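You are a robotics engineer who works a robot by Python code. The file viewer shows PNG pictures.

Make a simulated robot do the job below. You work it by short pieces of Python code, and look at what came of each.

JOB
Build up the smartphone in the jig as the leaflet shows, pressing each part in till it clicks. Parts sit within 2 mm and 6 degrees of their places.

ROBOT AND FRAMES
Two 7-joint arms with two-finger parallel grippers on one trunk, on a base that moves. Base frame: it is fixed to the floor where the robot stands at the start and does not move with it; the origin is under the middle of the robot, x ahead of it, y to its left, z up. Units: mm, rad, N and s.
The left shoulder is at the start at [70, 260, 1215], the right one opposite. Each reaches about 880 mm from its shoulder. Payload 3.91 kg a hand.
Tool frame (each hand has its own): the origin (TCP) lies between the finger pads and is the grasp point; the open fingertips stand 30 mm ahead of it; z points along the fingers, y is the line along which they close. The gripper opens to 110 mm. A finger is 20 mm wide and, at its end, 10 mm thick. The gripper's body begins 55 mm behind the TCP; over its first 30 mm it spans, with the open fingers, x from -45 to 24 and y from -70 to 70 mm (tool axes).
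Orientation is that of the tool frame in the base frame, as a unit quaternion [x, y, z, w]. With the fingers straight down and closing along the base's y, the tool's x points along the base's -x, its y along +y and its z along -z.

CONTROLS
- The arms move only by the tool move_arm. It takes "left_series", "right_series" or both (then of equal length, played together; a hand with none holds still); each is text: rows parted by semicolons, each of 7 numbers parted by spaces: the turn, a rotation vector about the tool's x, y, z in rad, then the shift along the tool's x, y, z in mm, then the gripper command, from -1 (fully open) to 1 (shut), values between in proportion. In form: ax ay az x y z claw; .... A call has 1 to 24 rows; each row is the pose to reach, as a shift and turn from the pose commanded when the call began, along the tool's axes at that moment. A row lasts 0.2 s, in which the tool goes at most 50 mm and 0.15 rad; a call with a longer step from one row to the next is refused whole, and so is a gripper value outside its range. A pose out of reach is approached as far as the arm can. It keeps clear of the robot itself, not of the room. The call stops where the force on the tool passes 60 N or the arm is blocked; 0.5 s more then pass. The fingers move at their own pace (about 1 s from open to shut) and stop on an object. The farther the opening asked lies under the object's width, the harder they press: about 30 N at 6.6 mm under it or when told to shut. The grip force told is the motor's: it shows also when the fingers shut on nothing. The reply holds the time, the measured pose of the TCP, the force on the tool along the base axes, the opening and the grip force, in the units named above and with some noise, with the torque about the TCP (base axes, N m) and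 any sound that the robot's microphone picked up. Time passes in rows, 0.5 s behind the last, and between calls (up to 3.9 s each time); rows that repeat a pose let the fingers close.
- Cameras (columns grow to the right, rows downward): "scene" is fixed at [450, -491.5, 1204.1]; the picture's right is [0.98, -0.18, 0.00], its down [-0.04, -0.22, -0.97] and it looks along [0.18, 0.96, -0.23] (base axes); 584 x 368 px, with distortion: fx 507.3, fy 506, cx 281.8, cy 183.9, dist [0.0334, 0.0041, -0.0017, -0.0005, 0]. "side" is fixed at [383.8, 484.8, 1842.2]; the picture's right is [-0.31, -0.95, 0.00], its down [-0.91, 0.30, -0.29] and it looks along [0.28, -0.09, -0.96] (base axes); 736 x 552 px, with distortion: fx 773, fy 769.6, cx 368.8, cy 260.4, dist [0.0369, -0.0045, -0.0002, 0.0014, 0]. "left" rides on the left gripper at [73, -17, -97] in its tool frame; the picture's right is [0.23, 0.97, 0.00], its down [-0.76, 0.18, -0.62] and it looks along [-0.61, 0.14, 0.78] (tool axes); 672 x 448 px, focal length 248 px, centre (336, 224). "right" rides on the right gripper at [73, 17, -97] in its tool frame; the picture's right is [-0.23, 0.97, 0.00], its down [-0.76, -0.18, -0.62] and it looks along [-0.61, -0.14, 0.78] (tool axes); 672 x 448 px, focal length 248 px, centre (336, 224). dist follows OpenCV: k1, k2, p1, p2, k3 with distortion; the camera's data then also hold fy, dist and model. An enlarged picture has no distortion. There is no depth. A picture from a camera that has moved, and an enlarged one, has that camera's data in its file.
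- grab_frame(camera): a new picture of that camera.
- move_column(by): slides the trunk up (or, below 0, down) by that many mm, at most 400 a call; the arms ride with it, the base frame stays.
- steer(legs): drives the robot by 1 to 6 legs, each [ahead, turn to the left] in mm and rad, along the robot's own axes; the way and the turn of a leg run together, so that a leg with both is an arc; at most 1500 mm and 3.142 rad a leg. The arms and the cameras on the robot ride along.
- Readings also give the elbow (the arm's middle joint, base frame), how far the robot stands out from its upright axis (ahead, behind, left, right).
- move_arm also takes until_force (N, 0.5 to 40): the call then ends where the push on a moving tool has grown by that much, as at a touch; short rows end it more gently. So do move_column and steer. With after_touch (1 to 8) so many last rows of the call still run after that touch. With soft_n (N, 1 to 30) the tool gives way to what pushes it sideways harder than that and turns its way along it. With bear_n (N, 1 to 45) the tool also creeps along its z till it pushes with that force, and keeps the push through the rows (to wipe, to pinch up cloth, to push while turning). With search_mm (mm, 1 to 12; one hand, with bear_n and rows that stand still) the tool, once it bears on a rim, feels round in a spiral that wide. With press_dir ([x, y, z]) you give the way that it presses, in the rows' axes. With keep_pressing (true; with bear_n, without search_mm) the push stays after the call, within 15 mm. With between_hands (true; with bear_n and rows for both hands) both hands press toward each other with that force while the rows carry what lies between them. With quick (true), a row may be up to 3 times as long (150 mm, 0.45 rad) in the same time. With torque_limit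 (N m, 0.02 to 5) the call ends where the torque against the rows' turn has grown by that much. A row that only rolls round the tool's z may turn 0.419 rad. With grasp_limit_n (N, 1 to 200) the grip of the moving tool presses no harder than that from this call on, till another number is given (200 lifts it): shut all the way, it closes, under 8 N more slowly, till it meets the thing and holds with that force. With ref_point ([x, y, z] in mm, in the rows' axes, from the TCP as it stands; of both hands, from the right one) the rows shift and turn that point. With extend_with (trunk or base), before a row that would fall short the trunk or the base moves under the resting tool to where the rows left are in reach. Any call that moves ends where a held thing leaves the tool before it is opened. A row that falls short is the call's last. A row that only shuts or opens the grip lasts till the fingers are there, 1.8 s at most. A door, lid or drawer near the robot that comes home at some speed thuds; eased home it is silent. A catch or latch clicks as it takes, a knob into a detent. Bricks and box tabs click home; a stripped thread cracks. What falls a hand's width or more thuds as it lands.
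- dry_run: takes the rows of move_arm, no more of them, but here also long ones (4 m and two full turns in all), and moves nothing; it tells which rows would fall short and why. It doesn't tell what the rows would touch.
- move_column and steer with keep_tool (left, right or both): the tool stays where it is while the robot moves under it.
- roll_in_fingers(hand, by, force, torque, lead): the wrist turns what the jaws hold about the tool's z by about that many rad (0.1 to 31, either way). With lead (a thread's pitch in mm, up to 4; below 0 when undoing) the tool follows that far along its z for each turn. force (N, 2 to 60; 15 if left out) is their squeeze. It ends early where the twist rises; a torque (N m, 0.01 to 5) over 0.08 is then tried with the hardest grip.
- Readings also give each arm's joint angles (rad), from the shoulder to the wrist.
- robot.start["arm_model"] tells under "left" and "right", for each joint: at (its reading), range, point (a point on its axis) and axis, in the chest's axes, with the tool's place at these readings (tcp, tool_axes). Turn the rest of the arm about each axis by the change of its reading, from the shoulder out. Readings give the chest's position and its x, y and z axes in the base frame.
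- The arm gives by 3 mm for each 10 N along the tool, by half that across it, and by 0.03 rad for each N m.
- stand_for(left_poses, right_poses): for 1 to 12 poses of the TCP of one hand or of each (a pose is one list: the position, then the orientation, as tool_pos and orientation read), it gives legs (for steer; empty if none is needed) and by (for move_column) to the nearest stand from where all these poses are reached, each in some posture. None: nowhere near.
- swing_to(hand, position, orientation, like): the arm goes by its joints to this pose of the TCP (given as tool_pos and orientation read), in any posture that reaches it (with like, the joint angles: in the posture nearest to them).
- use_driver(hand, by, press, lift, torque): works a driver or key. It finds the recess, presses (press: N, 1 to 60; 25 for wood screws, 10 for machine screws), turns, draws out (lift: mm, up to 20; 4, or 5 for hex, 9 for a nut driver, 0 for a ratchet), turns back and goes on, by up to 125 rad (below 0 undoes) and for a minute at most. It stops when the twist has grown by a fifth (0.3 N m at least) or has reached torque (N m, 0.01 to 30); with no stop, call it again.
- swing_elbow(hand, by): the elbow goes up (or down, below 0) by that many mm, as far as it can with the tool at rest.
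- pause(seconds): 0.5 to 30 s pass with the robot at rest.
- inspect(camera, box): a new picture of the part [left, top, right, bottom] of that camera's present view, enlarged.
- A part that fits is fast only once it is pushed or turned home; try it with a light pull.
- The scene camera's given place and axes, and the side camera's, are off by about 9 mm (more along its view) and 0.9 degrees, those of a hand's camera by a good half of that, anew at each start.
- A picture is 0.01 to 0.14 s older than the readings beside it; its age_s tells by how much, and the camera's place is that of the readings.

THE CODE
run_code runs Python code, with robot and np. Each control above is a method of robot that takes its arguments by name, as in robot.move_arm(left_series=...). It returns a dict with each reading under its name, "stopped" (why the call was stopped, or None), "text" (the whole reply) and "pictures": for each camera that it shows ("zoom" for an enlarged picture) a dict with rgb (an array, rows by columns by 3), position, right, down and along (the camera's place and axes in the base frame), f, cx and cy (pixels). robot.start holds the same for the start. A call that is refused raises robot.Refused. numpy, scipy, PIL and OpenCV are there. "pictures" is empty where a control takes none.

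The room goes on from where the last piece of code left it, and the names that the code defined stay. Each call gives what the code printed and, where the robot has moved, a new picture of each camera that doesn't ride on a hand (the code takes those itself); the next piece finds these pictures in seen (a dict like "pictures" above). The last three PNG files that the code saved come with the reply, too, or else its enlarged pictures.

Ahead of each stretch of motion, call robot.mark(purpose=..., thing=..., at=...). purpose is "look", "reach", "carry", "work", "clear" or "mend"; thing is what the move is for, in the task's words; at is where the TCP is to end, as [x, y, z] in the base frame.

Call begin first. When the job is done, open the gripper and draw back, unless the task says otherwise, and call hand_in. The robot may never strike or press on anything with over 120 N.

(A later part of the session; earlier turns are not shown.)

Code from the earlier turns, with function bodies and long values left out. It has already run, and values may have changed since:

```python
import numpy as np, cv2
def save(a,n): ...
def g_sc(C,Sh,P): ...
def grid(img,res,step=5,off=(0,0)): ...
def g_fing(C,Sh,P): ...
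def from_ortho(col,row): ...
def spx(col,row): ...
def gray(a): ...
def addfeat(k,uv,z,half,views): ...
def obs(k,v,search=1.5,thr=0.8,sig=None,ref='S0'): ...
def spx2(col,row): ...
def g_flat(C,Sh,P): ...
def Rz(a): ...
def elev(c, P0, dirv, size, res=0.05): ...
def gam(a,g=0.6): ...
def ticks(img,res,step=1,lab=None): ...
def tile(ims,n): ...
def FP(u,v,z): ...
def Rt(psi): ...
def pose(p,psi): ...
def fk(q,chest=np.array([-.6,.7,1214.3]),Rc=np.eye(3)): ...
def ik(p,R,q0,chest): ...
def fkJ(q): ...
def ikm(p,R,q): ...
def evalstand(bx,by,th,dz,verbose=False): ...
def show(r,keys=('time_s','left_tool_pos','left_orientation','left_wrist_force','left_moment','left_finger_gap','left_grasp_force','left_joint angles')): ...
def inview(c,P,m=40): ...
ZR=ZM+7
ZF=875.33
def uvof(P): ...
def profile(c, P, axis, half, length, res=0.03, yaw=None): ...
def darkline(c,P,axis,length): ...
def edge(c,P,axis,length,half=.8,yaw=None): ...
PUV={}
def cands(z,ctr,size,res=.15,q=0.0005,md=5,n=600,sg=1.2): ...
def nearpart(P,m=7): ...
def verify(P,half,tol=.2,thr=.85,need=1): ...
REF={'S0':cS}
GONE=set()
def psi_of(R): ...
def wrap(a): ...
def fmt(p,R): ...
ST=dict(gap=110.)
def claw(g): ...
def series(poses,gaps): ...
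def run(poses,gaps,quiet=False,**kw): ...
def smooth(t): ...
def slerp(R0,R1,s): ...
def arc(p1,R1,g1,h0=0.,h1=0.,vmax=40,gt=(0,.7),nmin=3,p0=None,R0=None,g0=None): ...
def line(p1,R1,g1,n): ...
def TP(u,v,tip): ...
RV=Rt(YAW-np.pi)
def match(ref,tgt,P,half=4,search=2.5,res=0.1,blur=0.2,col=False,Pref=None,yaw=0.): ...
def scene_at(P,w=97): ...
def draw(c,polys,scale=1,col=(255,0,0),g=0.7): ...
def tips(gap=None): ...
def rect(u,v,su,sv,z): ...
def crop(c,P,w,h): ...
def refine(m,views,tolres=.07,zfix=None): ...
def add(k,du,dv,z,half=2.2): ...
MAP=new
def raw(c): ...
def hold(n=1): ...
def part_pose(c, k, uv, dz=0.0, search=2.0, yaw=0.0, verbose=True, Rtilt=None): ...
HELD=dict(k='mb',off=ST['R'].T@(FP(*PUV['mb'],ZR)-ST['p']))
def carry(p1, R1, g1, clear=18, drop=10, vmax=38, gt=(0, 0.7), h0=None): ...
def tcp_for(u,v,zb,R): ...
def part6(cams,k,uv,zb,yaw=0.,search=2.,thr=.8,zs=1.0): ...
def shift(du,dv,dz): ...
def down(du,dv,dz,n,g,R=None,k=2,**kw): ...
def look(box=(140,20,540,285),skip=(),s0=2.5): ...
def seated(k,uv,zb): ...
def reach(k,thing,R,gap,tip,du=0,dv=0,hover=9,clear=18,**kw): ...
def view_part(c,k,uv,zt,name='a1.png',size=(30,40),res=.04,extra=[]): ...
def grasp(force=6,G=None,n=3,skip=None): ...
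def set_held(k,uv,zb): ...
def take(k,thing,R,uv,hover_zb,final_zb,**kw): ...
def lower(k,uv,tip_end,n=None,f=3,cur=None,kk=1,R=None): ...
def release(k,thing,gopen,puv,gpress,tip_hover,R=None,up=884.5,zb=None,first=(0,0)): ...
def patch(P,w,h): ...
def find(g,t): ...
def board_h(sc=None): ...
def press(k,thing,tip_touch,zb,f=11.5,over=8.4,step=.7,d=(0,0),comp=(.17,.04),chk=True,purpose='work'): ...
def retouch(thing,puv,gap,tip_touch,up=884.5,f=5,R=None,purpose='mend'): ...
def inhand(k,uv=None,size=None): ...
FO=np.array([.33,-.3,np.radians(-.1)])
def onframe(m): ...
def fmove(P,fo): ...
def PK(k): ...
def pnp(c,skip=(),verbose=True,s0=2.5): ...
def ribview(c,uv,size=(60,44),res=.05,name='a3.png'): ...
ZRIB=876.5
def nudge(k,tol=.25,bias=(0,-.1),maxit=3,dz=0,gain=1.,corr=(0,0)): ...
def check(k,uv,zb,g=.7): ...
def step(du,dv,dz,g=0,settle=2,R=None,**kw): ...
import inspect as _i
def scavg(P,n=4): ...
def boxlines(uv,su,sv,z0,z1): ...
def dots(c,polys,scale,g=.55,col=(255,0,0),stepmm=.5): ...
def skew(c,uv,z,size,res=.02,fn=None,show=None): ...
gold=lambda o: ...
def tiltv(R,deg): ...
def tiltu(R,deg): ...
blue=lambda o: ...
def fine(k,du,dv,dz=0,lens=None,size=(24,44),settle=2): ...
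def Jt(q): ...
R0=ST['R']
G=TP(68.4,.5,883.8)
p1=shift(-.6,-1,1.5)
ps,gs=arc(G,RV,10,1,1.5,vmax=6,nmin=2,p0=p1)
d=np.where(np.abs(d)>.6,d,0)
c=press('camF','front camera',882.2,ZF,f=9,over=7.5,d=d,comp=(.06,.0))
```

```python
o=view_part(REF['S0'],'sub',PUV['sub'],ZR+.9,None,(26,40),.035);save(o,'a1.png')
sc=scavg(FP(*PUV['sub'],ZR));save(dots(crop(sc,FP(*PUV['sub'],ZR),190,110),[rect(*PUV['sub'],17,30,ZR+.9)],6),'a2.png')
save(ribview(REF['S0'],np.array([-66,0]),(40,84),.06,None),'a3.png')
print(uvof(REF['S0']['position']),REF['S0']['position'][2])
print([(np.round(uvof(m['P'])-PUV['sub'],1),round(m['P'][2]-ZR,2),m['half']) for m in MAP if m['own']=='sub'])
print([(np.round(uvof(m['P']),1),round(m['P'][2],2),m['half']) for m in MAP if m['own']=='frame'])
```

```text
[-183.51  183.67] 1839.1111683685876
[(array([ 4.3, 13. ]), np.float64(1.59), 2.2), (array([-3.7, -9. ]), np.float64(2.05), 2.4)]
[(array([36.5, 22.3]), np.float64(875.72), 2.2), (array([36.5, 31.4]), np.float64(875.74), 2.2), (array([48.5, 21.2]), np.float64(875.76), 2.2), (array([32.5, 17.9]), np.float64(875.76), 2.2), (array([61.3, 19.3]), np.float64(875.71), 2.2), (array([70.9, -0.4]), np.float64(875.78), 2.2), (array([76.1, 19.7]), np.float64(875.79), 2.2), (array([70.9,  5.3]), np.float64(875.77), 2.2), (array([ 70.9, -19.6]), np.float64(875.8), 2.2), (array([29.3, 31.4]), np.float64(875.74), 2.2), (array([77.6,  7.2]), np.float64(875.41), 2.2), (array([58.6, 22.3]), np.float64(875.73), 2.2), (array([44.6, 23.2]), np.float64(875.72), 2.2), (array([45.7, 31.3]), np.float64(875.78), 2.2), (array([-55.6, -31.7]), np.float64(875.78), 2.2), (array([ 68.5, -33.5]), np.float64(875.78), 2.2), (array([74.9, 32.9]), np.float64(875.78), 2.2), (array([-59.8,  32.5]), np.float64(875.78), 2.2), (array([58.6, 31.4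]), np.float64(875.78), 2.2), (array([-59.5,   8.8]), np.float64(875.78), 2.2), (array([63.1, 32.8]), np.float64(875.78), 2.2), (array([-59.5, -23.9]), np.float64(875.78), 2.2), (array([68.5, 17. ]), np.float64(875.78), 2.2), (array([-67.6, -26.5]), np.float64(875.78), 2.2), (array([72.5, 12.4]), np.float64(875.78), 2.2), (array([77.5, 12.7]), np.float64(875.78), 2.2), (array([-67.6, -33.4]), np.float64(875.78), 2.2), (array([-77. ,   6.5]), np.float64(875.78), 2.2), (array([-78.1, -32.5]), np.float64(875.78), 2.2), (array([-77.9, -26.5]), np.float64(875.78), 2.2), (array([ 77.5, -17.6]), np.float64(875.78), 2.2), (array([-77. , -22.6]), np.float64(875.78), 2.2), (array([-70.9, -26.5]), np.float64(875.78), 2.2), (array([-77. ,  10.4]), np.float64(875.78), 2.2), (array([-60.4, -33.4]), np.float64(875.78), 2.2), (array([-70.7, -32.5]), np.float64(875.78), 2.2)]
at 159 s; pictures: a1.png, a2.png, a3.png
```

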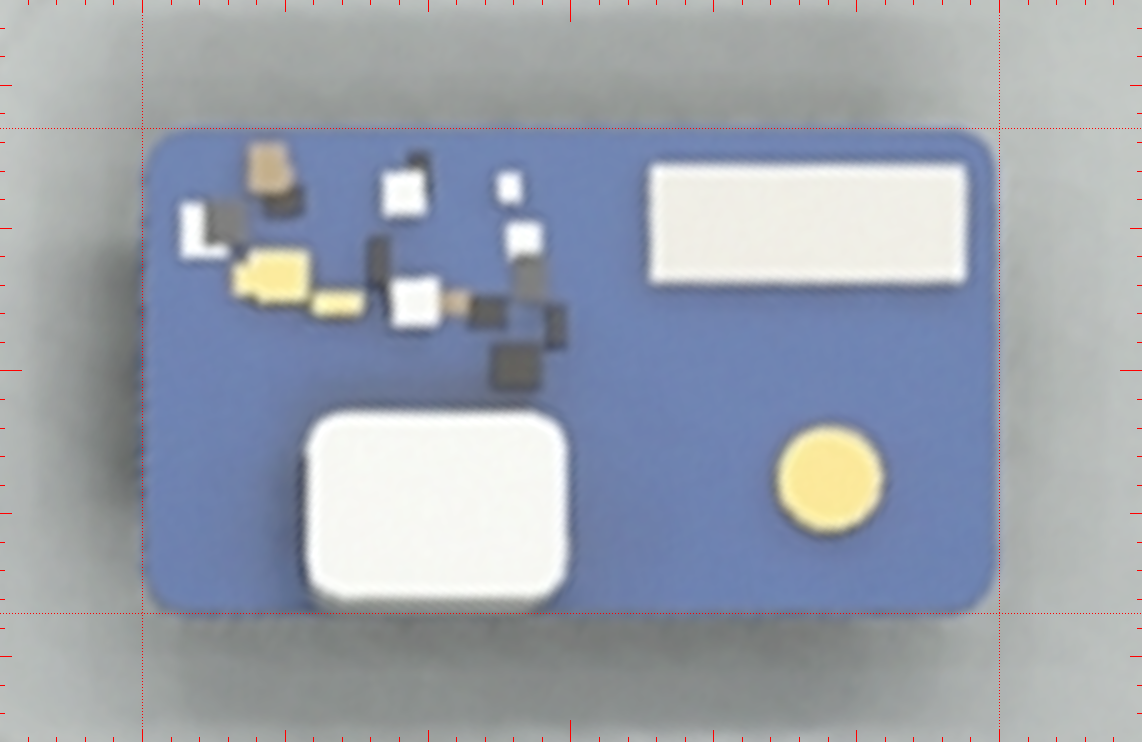

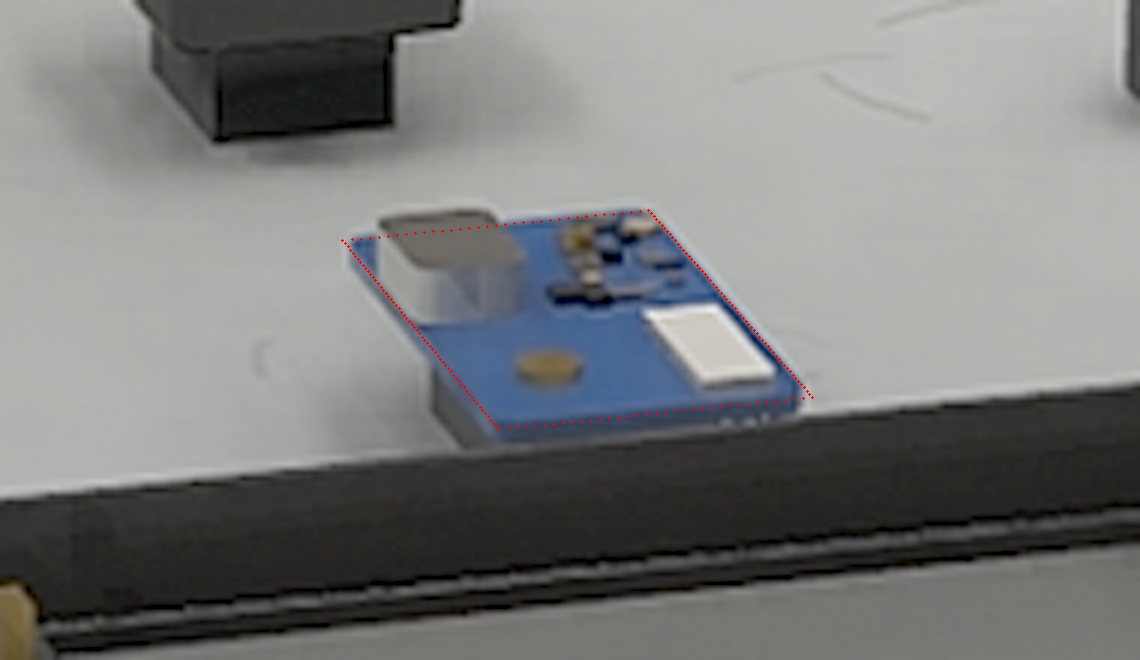

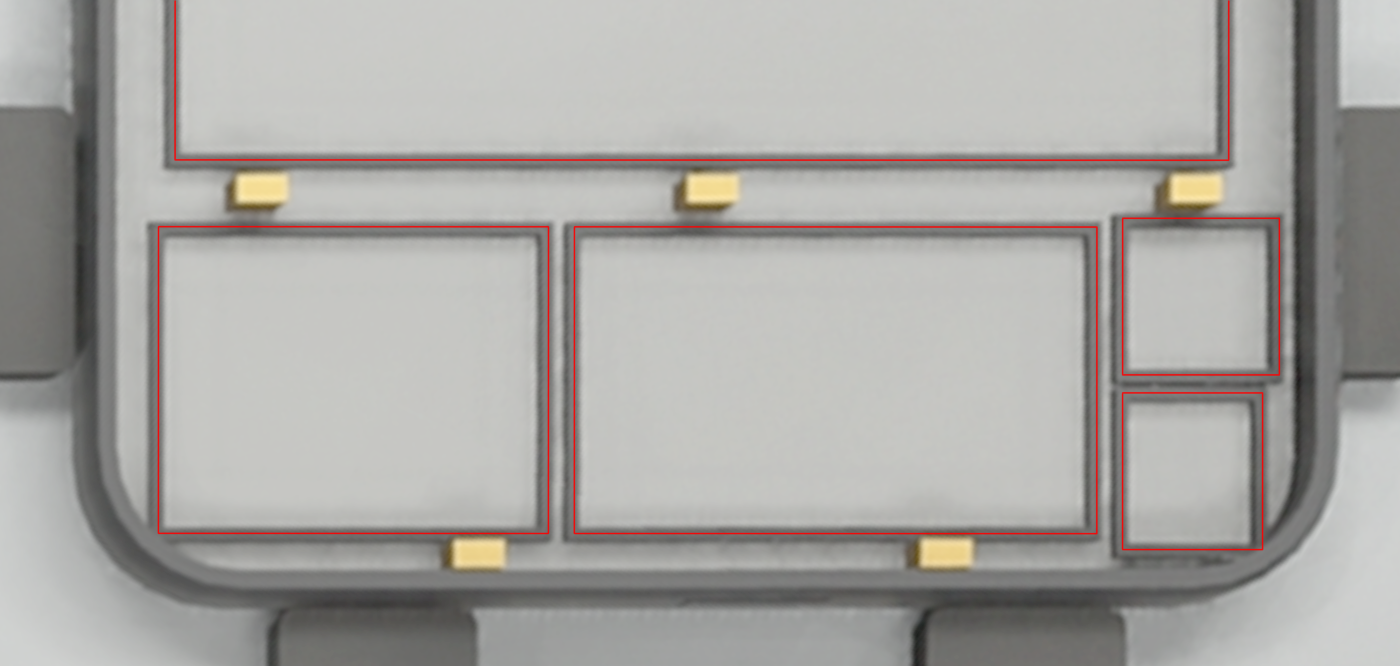

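```python
c=reach('sub','sub-board',RV,15.5,ZR+3.4,du=-1.2,dv=5.0,hover=7,clear=16)
C0=c
save(view_part(c,'sub',PUV['sub'],ZR+.9,None,(28,42),.035),'a1.png')
sc=scavg(FP(*PK('camF'),ZF+3));save(dots(crop(sc,FP(*PK('camF'),ZF+3),200,120),[rect(*PK('camF'),6,6,ZF+2.85),rect(*PK('ear'),6,16,ZF+2.9)],5),'a2.png')
```

```text
t 160.8 | u -12.39 v 98.01 tipz 876.20 psi -179.70 tilt(u,v) 0.00 0.00 | F [-0.4, -0.2, -0.9] M [-0.01, -0.01, 0.01] gap 15.0 grip 0.1 | stopped None ["left joints allow a turn about the tool's z of: [2.443, -3.491]"]
pnp n 30 / 33 {'mat': 19, 'bc': 2, 'sub': 1, 'spk': 4, 'motor': 1, 'frame': 3} rms 0.68 shot [ 0.75 -0.65 -0.18  0.06 -0.03  1.74] FO [ 0.34  0.03 -0.09]
   u -12.26 v 94.85 tipz 876.52 psi -179.80 tilt(u,v) 0.10 -0.02
   want u -11.90 v 94.59 tipz 870.82 psi -180.00 tilt(u,v) 0.00 0.00
at 161 s; pictures: scene, side, a1.png, a2.png
```

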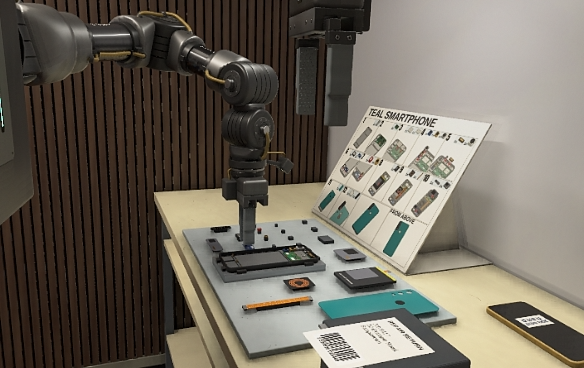

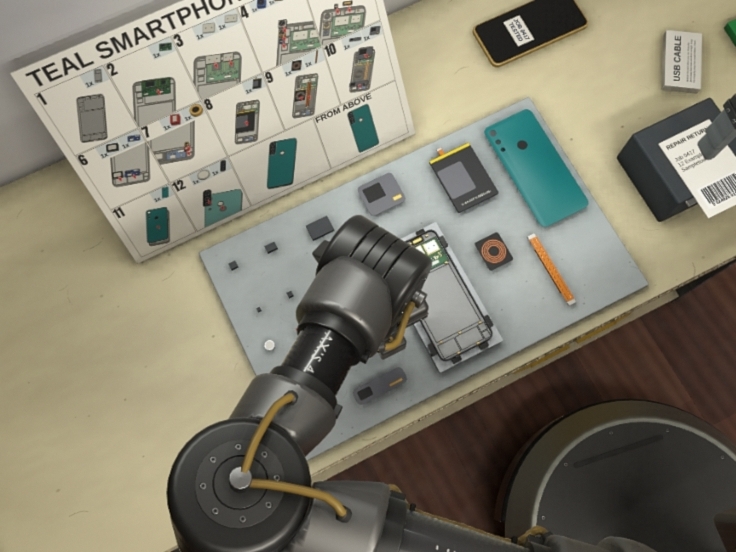

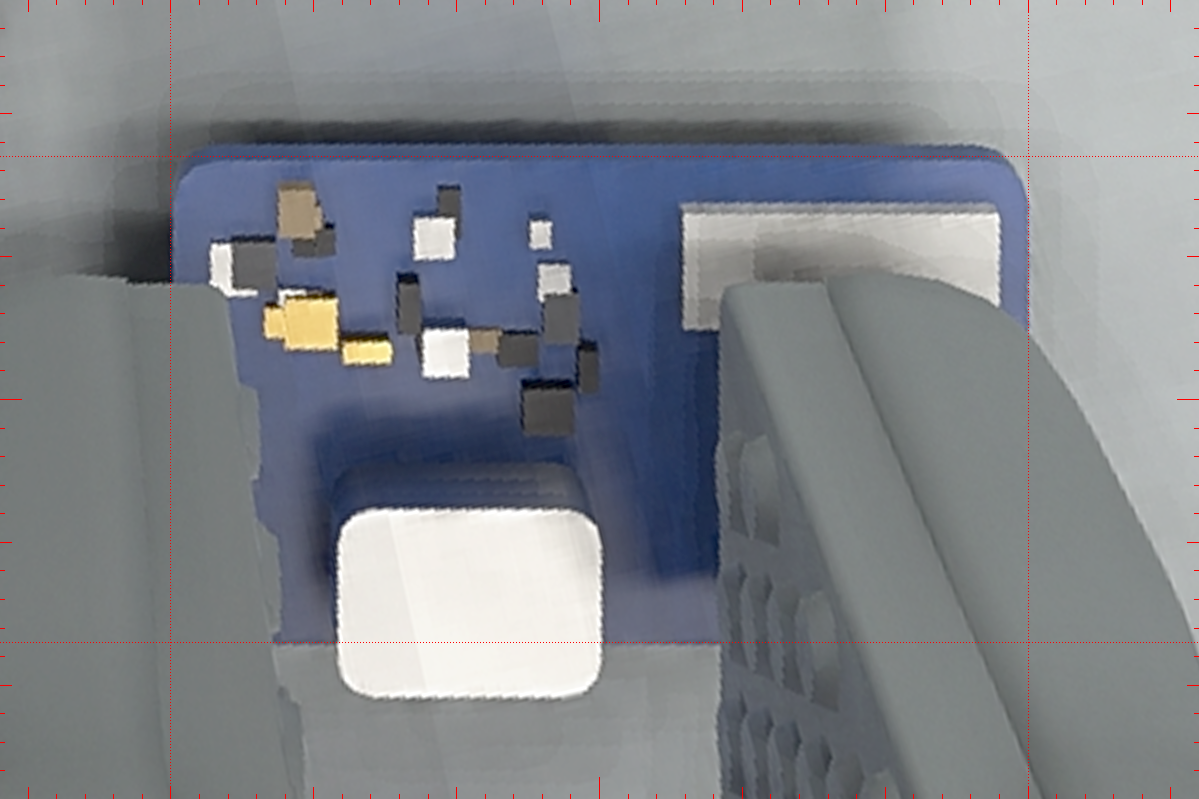

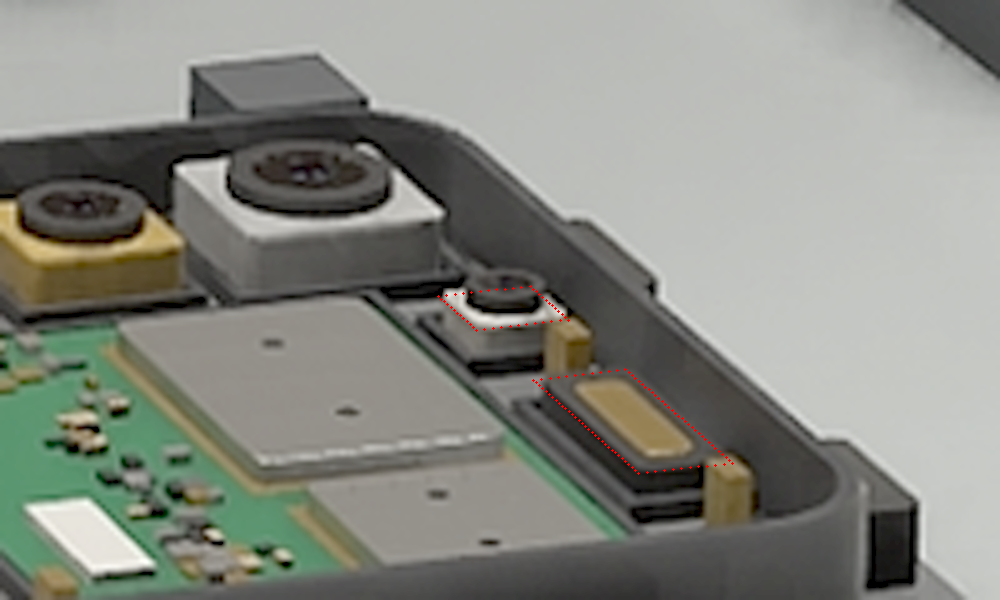

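```python
PUV_sub0=PUV['sub']
G=shift(0,-.2,870.85-876.52)
ps,gs=line(G,ST['R'],15.5,3);r=run(ps+[ps[-1]],gs+[15.5],until_force=2.5);c=look();C0=c
save(view_part(c,'sub',PUV['sub'],ZR+.9,None,(28,42),.035),'a1.png')
```

```text
t 161.9 | u -12.10 v 96.65 tipz 869.50 psi -179.70 tilt(u,v) 0.11 -0.12 | F [-0.3, 0.4, 1.4] M [0.02, -0.02, 0.01] gap 15.1 grip 0.0 | stopped None ["left joints allow a turn about the tool's z of: [2.443, -3.491]"]
pnp n 28 / 30 {'mat': 18, 'bc': 3, 'spk': 4, 'motor': 1, 'frame': 2} rms 0.73 shot [ 0.24  0.88 -0.04 -0.74 -0.55  0.76] FO [ 0.34  0.03 -0.09]
   u -11.71 v 94.83 tipz 870.34 psi -179.74 tilt(u,v) 0.10 -0.04
at 162 s; pictures: scene, side, a1.png
```

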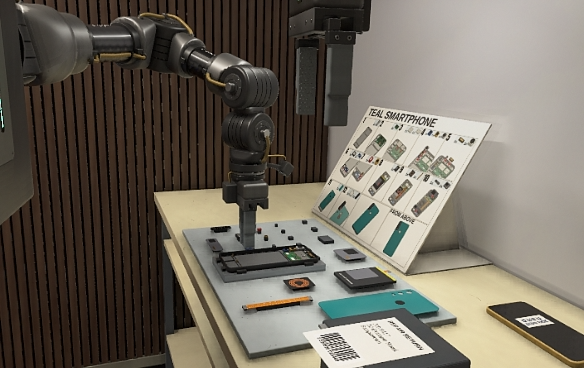

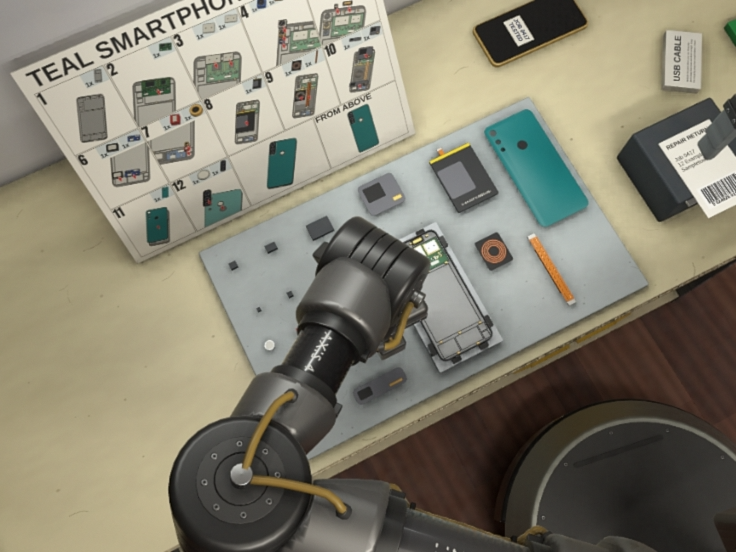

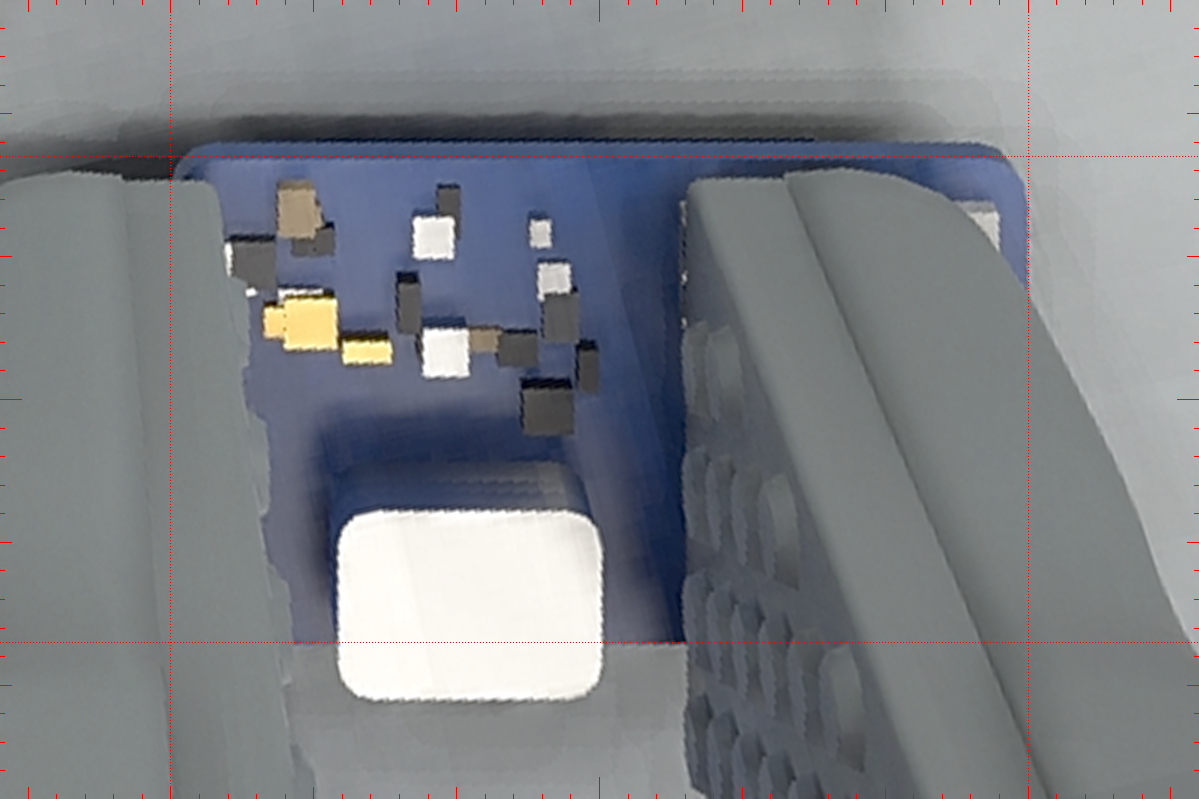

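```python
p=shift(0,-.1,.7);r=run([(p,ST['R'])]*3,[15.5,15.5,0],grasp_limit_n=7);GONE.add('sub');c=look()
set_held('sub',(-10.77,89.58),ZR)
ST['Pb']=ST['p']+ST['R']@HELD['off']
save(view_part(c,'sub',PUV['sub'],ZR+.9,None,(28,42),.035),'a1.png')
sc=scavg(FP(*PUV['sub'],ZR));save(dots(crop(sc,FP(*PUV['sub'],ZR),190,110),[rect(-10.77,89.58,17,30,ZR+.9)],6),'a2.png')
```

```text
t 163.2 | u -11.36 v 95.62 tipz 870.30 psi -179.70 tilt(u,v) 0.11 -0.01 | F [0.9, 0.6, -0.1] M [-0.03, 0.01, 0.0] gap 7.9 grip 19.0 | stopped None ["left joints allow a turn about the tool's z of: [2.443, -3.491]"]
pnp n 26 / 28 {'mat': 17, 'bc': 2, 'spk': 4, 'motor': 1, 'frame': 2} rms 0.72 shot [ 1.14  0.65  0.59 -0.63 -0.34  1.46] FO [ 0.34  0.03 -0.09]
   u -11.40 v 94.30 tipz 871.75 psi -179.80 tilt(u,v) 0.10 -0.07
held {'k': 'sub', 'off': array([ 0.55,  4.68, 34.34])}
at 163 s; pictures: scene, side, a1.png, a2.png
```

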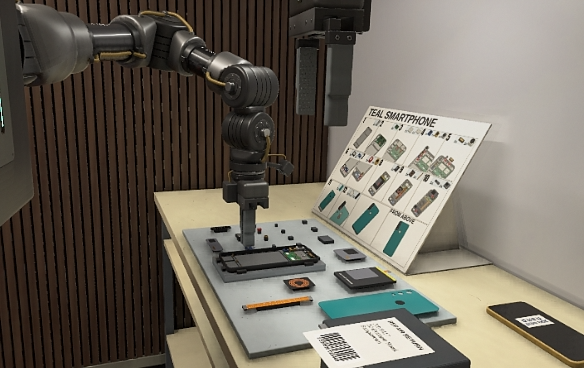

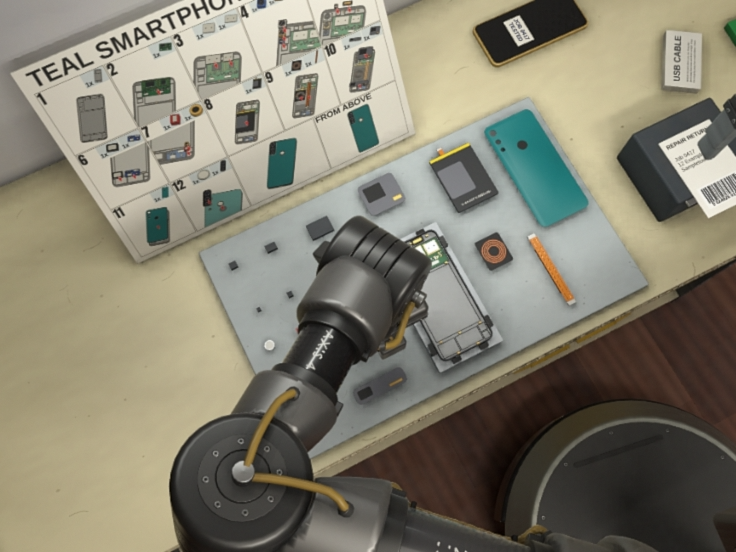

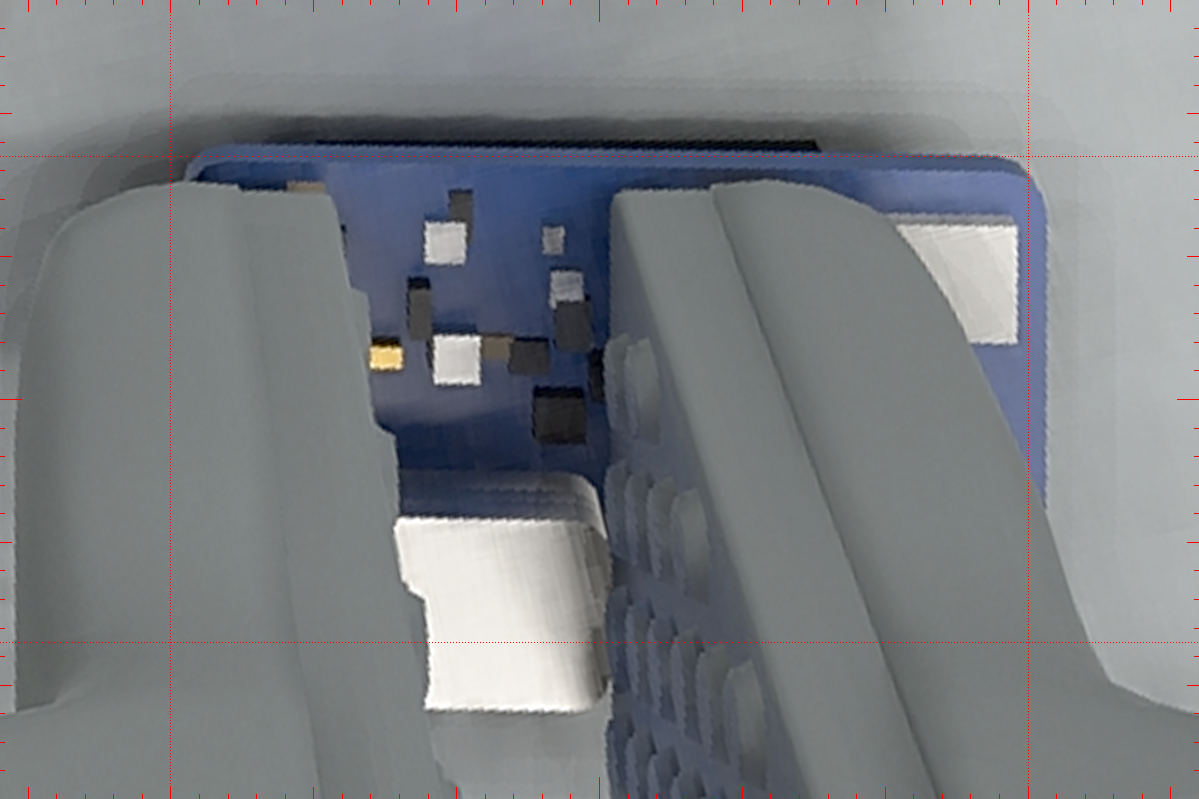

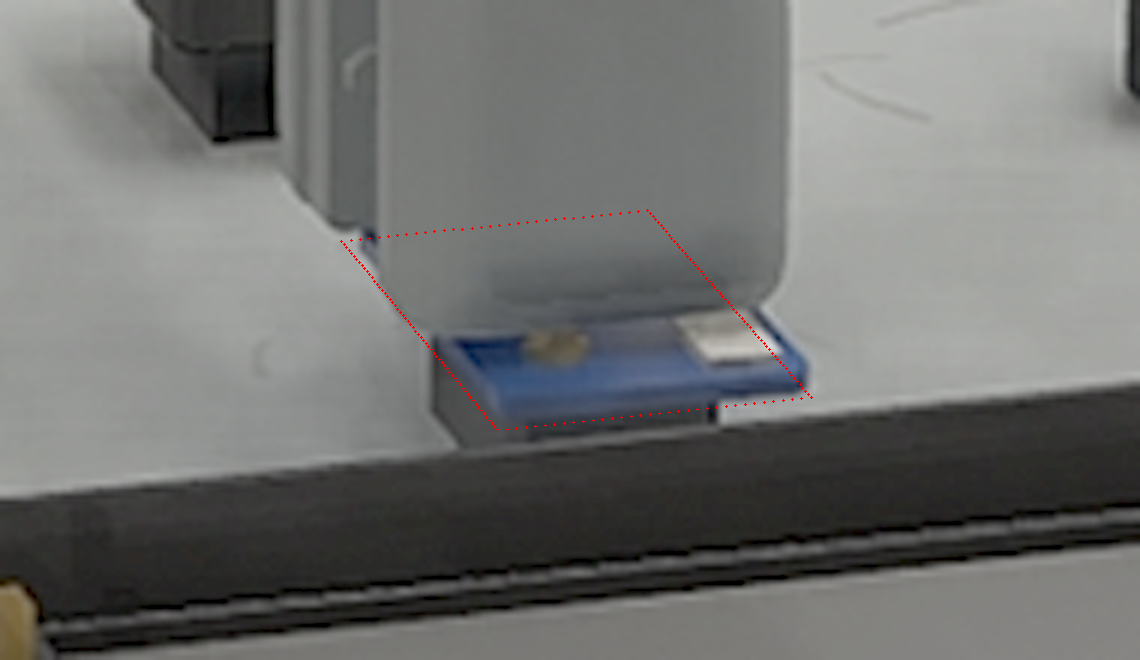

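```python
robot.mark(purpose='mend',thing='sub-board',at=[float(x) for x in ST['p']-[0,0,1]])
p=shift(0,0,-1.0);r=run([(ST['p'],ST['R']),(p,ST['R']),(p,ST['R']),(p,ST['R'])],[13,13,13,0],grasp_limit_n=7);c=look()
set_held('sub',(-10.77,89.58),ZR)
ST['Pb']=ST['p']+ST['R']@HELD['off']
save(view_part(c,'sub',PUV['sub'],ZR+.9,None,(28,42),.035),'a1.png')
sc=scavg(FP(*PUV['sub'],ZR));save(dots(crop(sc,FP(*PUV['sub'],ZR),190,110),[rect(-10.77,89.58,17,30,ZR+.9)],6),'a2.png')
```

```text
t 164.8 | u -12.31 v 95.36 tipz 868.50 psi -179.92 tilt(u,v) 0.11 -0.12 | F [-0.2, -0.1, 1.2] M [-0.01, 0.0, 0.02] gap 8.3 grip 11.5 | stopped None ["left joints allow a turn about the tool's z of: [2.443, -3.491]"]
pnp n 26 / 28 {'mat': 17, 'bc': 2, 'spk': 4, 'motor': 1, 'frame': 2} rms 0.69 shot [-1.59 -0.01  0.25 -0.13 -0.6   1.58] FO [ 0.34  0.03 -0.09]
   u -11.84 v 94.14 tipz 870.47 psi -179.82 tilt(u,v) 0.10 -0.07
held {'k': 'sub', 'off': array([ 0.99,  4.52, 33.06])}
at 165 s; pictures: scene, side, a1.png, a2.png
```

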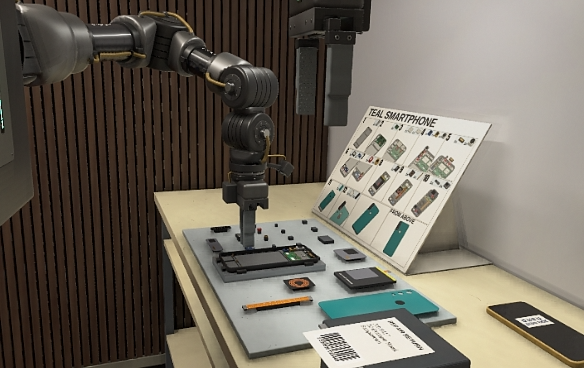

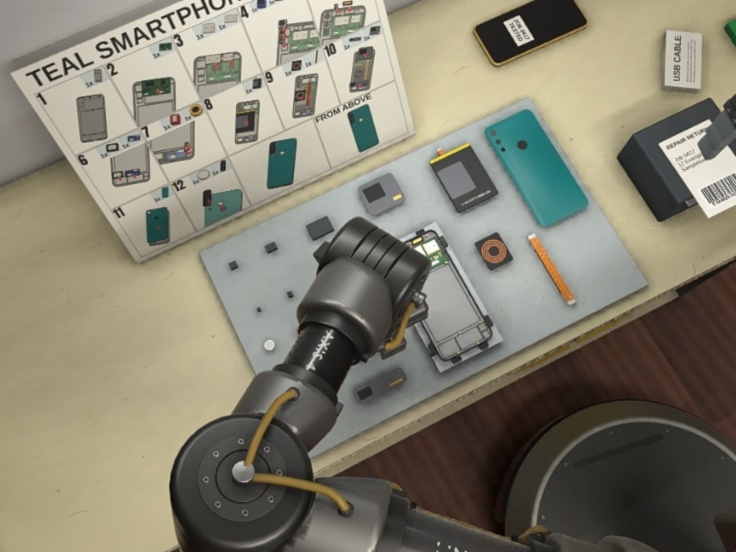

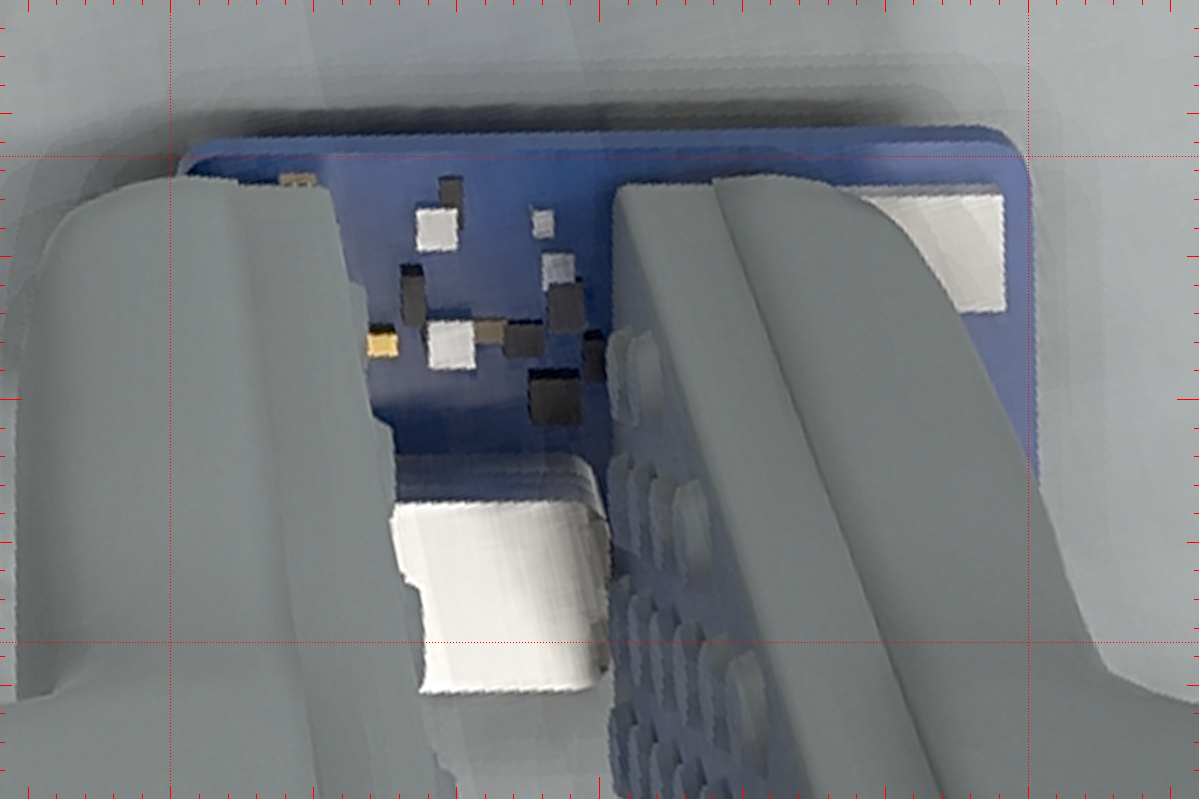

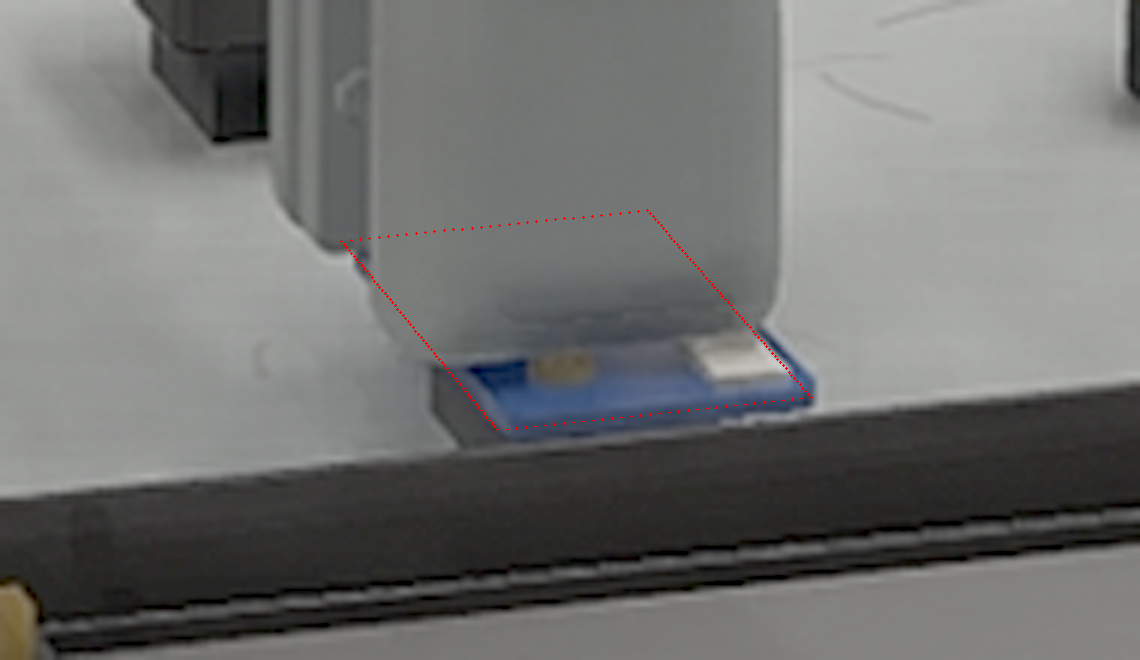

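```python
def planar(c0,uv0,z0,c,uv1,z1,feat,search=1.5,thr=.8,yaw=0.):
    # feat: (du,dv,dz,half) on the part; returns its centre and yaw in picture c, the bottom being at z1
    A=[];B=[]
    for du,dv,dz,hf in feat:
        P0=FP(uv0[0]+du,uv0[1]+dv,z0+dz);w=Rz(yaw)[:2,:2]@[du,dv];P1=FP(uv1[0]+w[0],uv1[1]+w[1],z1+dz)
        d,s=match(c0,c,P1,hf,search,Pref=P0,yaw=yaw,blur=.1)
        if d is not None and s>thr: A.append([du,dv]);B.append(uvof(P1+d))
    A=np.array(A);B=np.array(B);a=A-A.mean(0);b=B-B.mean(0)
    th=np.arctan2((a[:,0]*b[:,1]-a[:,1]*b[:,0]).sum(),(a*b).sum());Rm=Rz(th)[:2,:2];t=B.mean(0)-Rm@A.mean(0)
    res=B-(A@Rm.T+t);print('planar n',len(A),'/',len(feat),'centre',t,'yaw %.2f'%np.degrees(th),'max res %.2f'%np.abs(res).max());return t,th
SUB0=(-10.77,89.58);FSUB=[(5.8,5.8,1.4,1.2),(5.9,2.2,1.4,1.),(1.9,5.3,1.4,1.1),(0,2,1.4,1.2),(6.9,-13.7,1.5,1.0),(4.4,1.7,1.4,.9)]
t,th=planar(C0,SUB0,ZR,c,SUB0,ZR,FSUB)
set_held('sub',t,ZR);HY=th-wrap(psi_of(ST['R'])-psi_of(RV));print(np.degrees(HY))
Rs=Rz(-HY)@RV
c=take('sub','sub-board',Rs,PK('sub'),881.5,878.7,clear=18)
save(ribview(c,PK('sub'),(34,50),.04,None),'a3.png')
t,th=planar(C0,SUB0,ZR,c,uvof(ST['Pb']),ST['Pb'][2],FSUB)
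```

```text
planar n 5 / 6 centre [-10.42  89.41] yaw 0.57 max res 0.05
held {'k': 'sub', 'off': array([ 1.34,  4.69, 33.06])}
0.39468777965796414
t 166.9 | u -69.96 v -2.15 tipz 883.60 psi -180.27 tilt(u,v) -0.35 -0.09 | F [0.8, 0.5, 0.4] M [0.0, 0.02, 0.01] gap 8.3 grip 12.0 | stopped None ["left joints allow a turn about the tool's z of: [2.967, -2.967]"]
pnp n 19 / 22 {'mat': 11, 'bc': 2, 'frame': 6} rms 0.69 shot [ 0.68 -0.98 -0.63  0.63 -0.89  0.64] FO [ 0.51  0.17 -0.05]
   u -69.86 v -2.44 tipz 884.40 psi -180.29 tilt(u,v) -0.21 0.02
   part by offset [-68.67  -7.12] zb 881.34 target [-68.62  -7.89]
   res 0.04 centre px 549.5 312.0
planar n 6 / 6 centre [-68.64  -7.13] yaw 0.13 max res 0.05
at 167 s; pictures: scene, side, a1.png, a2.png, a3.png
```

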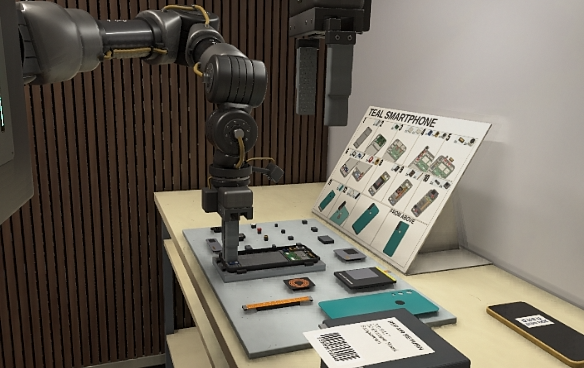

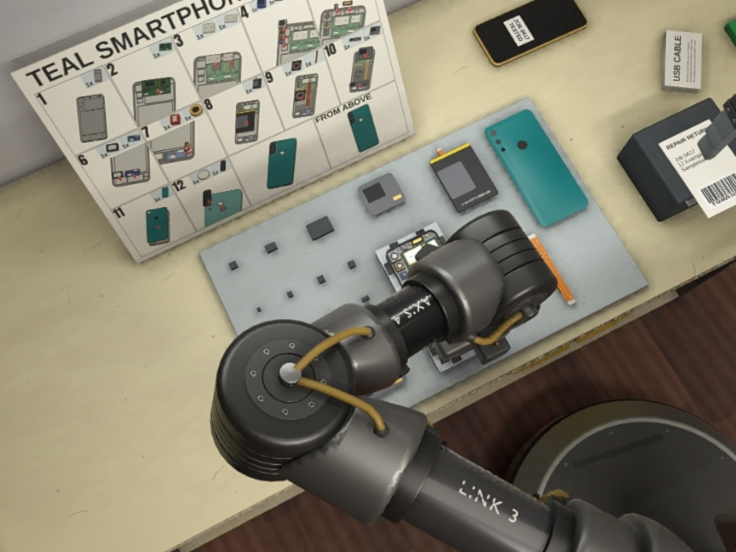

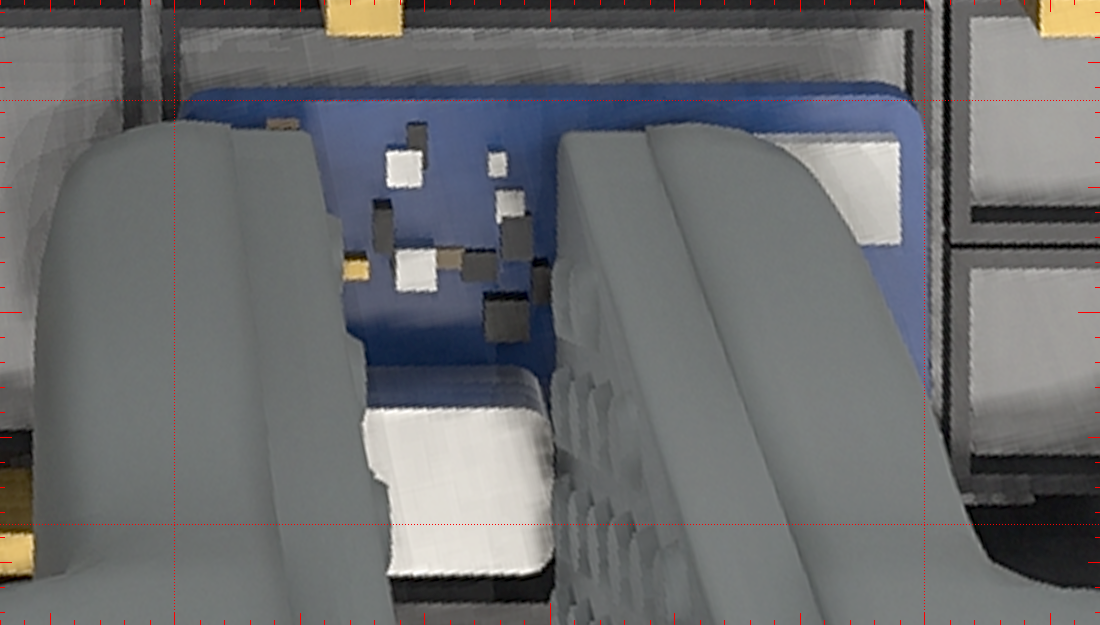

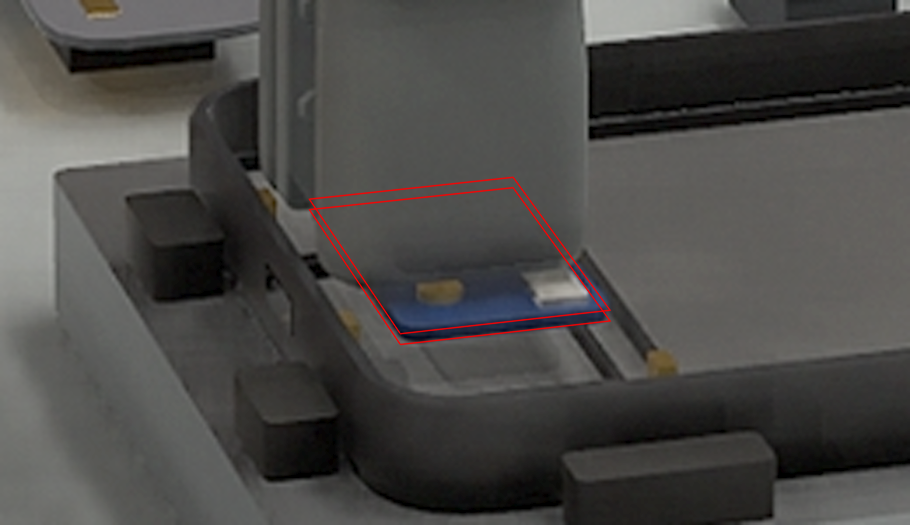

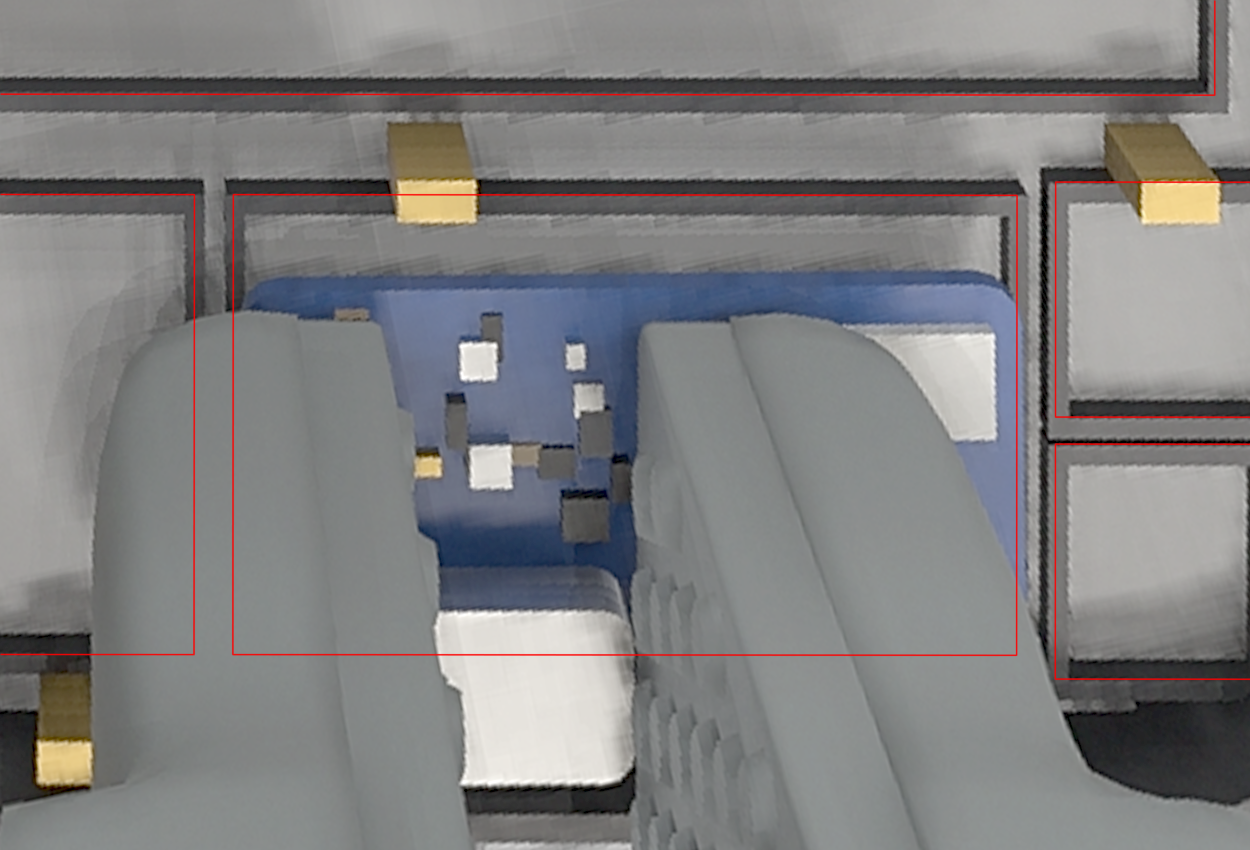

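```python
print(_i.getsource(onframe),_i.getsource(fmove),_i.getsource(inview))
FO[:]=[.13,.11,np.radians(-.05)]
REF['RV1']=c
OLDFRAME=[m for m in MAP if m['own']=='frame'];MAP[:]=[m for m in MAP if m['own']!='frame']
pts=[(-59.75,32.6,ZRIB),(-59.75,8.4,ZRIB),(-78.15,32.6,ZRIB),(-59.5,-24.5,ZRIB),(-59.2,-34.6,ZRIB),(-69.1,-25.2,ZRIB),(-69.1,-34.1,ZRIB),(-55.7,31.6,ZRIB),(-55.7,-31.6,ZRIB),(29.4,31.6,ZRIB),(29.4,-31.6,ZRIB)]
pol=[]
for u_,v_,z_ in pts:
    P=FP(u_,v_,z_);Pr=fmove(P,FO)[0]
    if inview(c,Pr,30): MAP.append(dict(own='frame',P=P,Pref=Pr,half=1.6,ref='RV1'));pol.append(rect(*uvof(Pr),3.2,3.2,z_))
print(len(pol));save(draw(c,pol,.55),'a2.png')
tg=PK('sub');e=tg-uvof(ST['Pb']);print(tg,e)
ps=[(shift(e[0]*.8,e[1]*.75,-1.2),ST['R']),(shift(e[0]*.8,e[1]*.75,-2.5),ST['R'])]
r=run(ps+[ps[-1]]*2,[0]*4);print(r.get('left_mean force'))
c=look();ST['Pb']=ST['p']+ST['R']@HELD['off']
t,th=planar(C0,SUB0,ZR,c,uvof(ST['Pb']),ST['Pb'][2],FSUB);print('target',PK('sub'),'zb',ST['Pb'][2])
save(ribview(c,PK('sub'),(34,50),.04,None),'a3.png')
```

```text
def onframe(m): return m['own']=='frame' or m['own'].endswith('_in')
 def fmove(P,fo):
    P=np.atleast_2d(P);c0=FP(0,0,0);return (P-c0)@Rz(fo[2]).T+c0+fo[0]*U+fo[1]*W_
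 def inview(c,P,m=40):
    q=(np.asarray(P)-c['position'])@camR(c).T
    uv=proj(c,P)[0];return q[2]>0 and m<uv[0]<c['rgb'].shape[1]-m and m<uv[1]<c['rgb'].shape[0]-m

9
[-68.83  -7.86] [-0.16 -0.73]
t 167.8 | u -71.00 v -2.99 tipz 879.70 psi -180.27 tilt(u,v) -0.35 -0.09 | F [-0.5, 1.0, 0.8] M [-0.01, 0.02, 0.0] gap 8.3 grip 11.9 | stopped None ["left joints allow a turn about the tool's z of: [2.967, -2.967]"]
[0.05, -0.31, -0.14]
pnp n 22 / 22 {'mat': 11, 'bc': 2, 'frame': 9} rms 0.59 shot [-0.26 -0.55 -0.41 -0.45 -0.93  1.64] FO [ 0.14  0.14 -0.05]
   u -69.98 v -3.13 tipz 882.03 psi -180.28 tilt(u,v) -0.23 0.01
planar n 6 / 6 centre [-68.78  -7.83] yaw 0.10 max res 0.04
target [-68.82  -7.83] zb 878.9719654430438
at 168 s; pictures: scene, side, a2.png, a3.png
```

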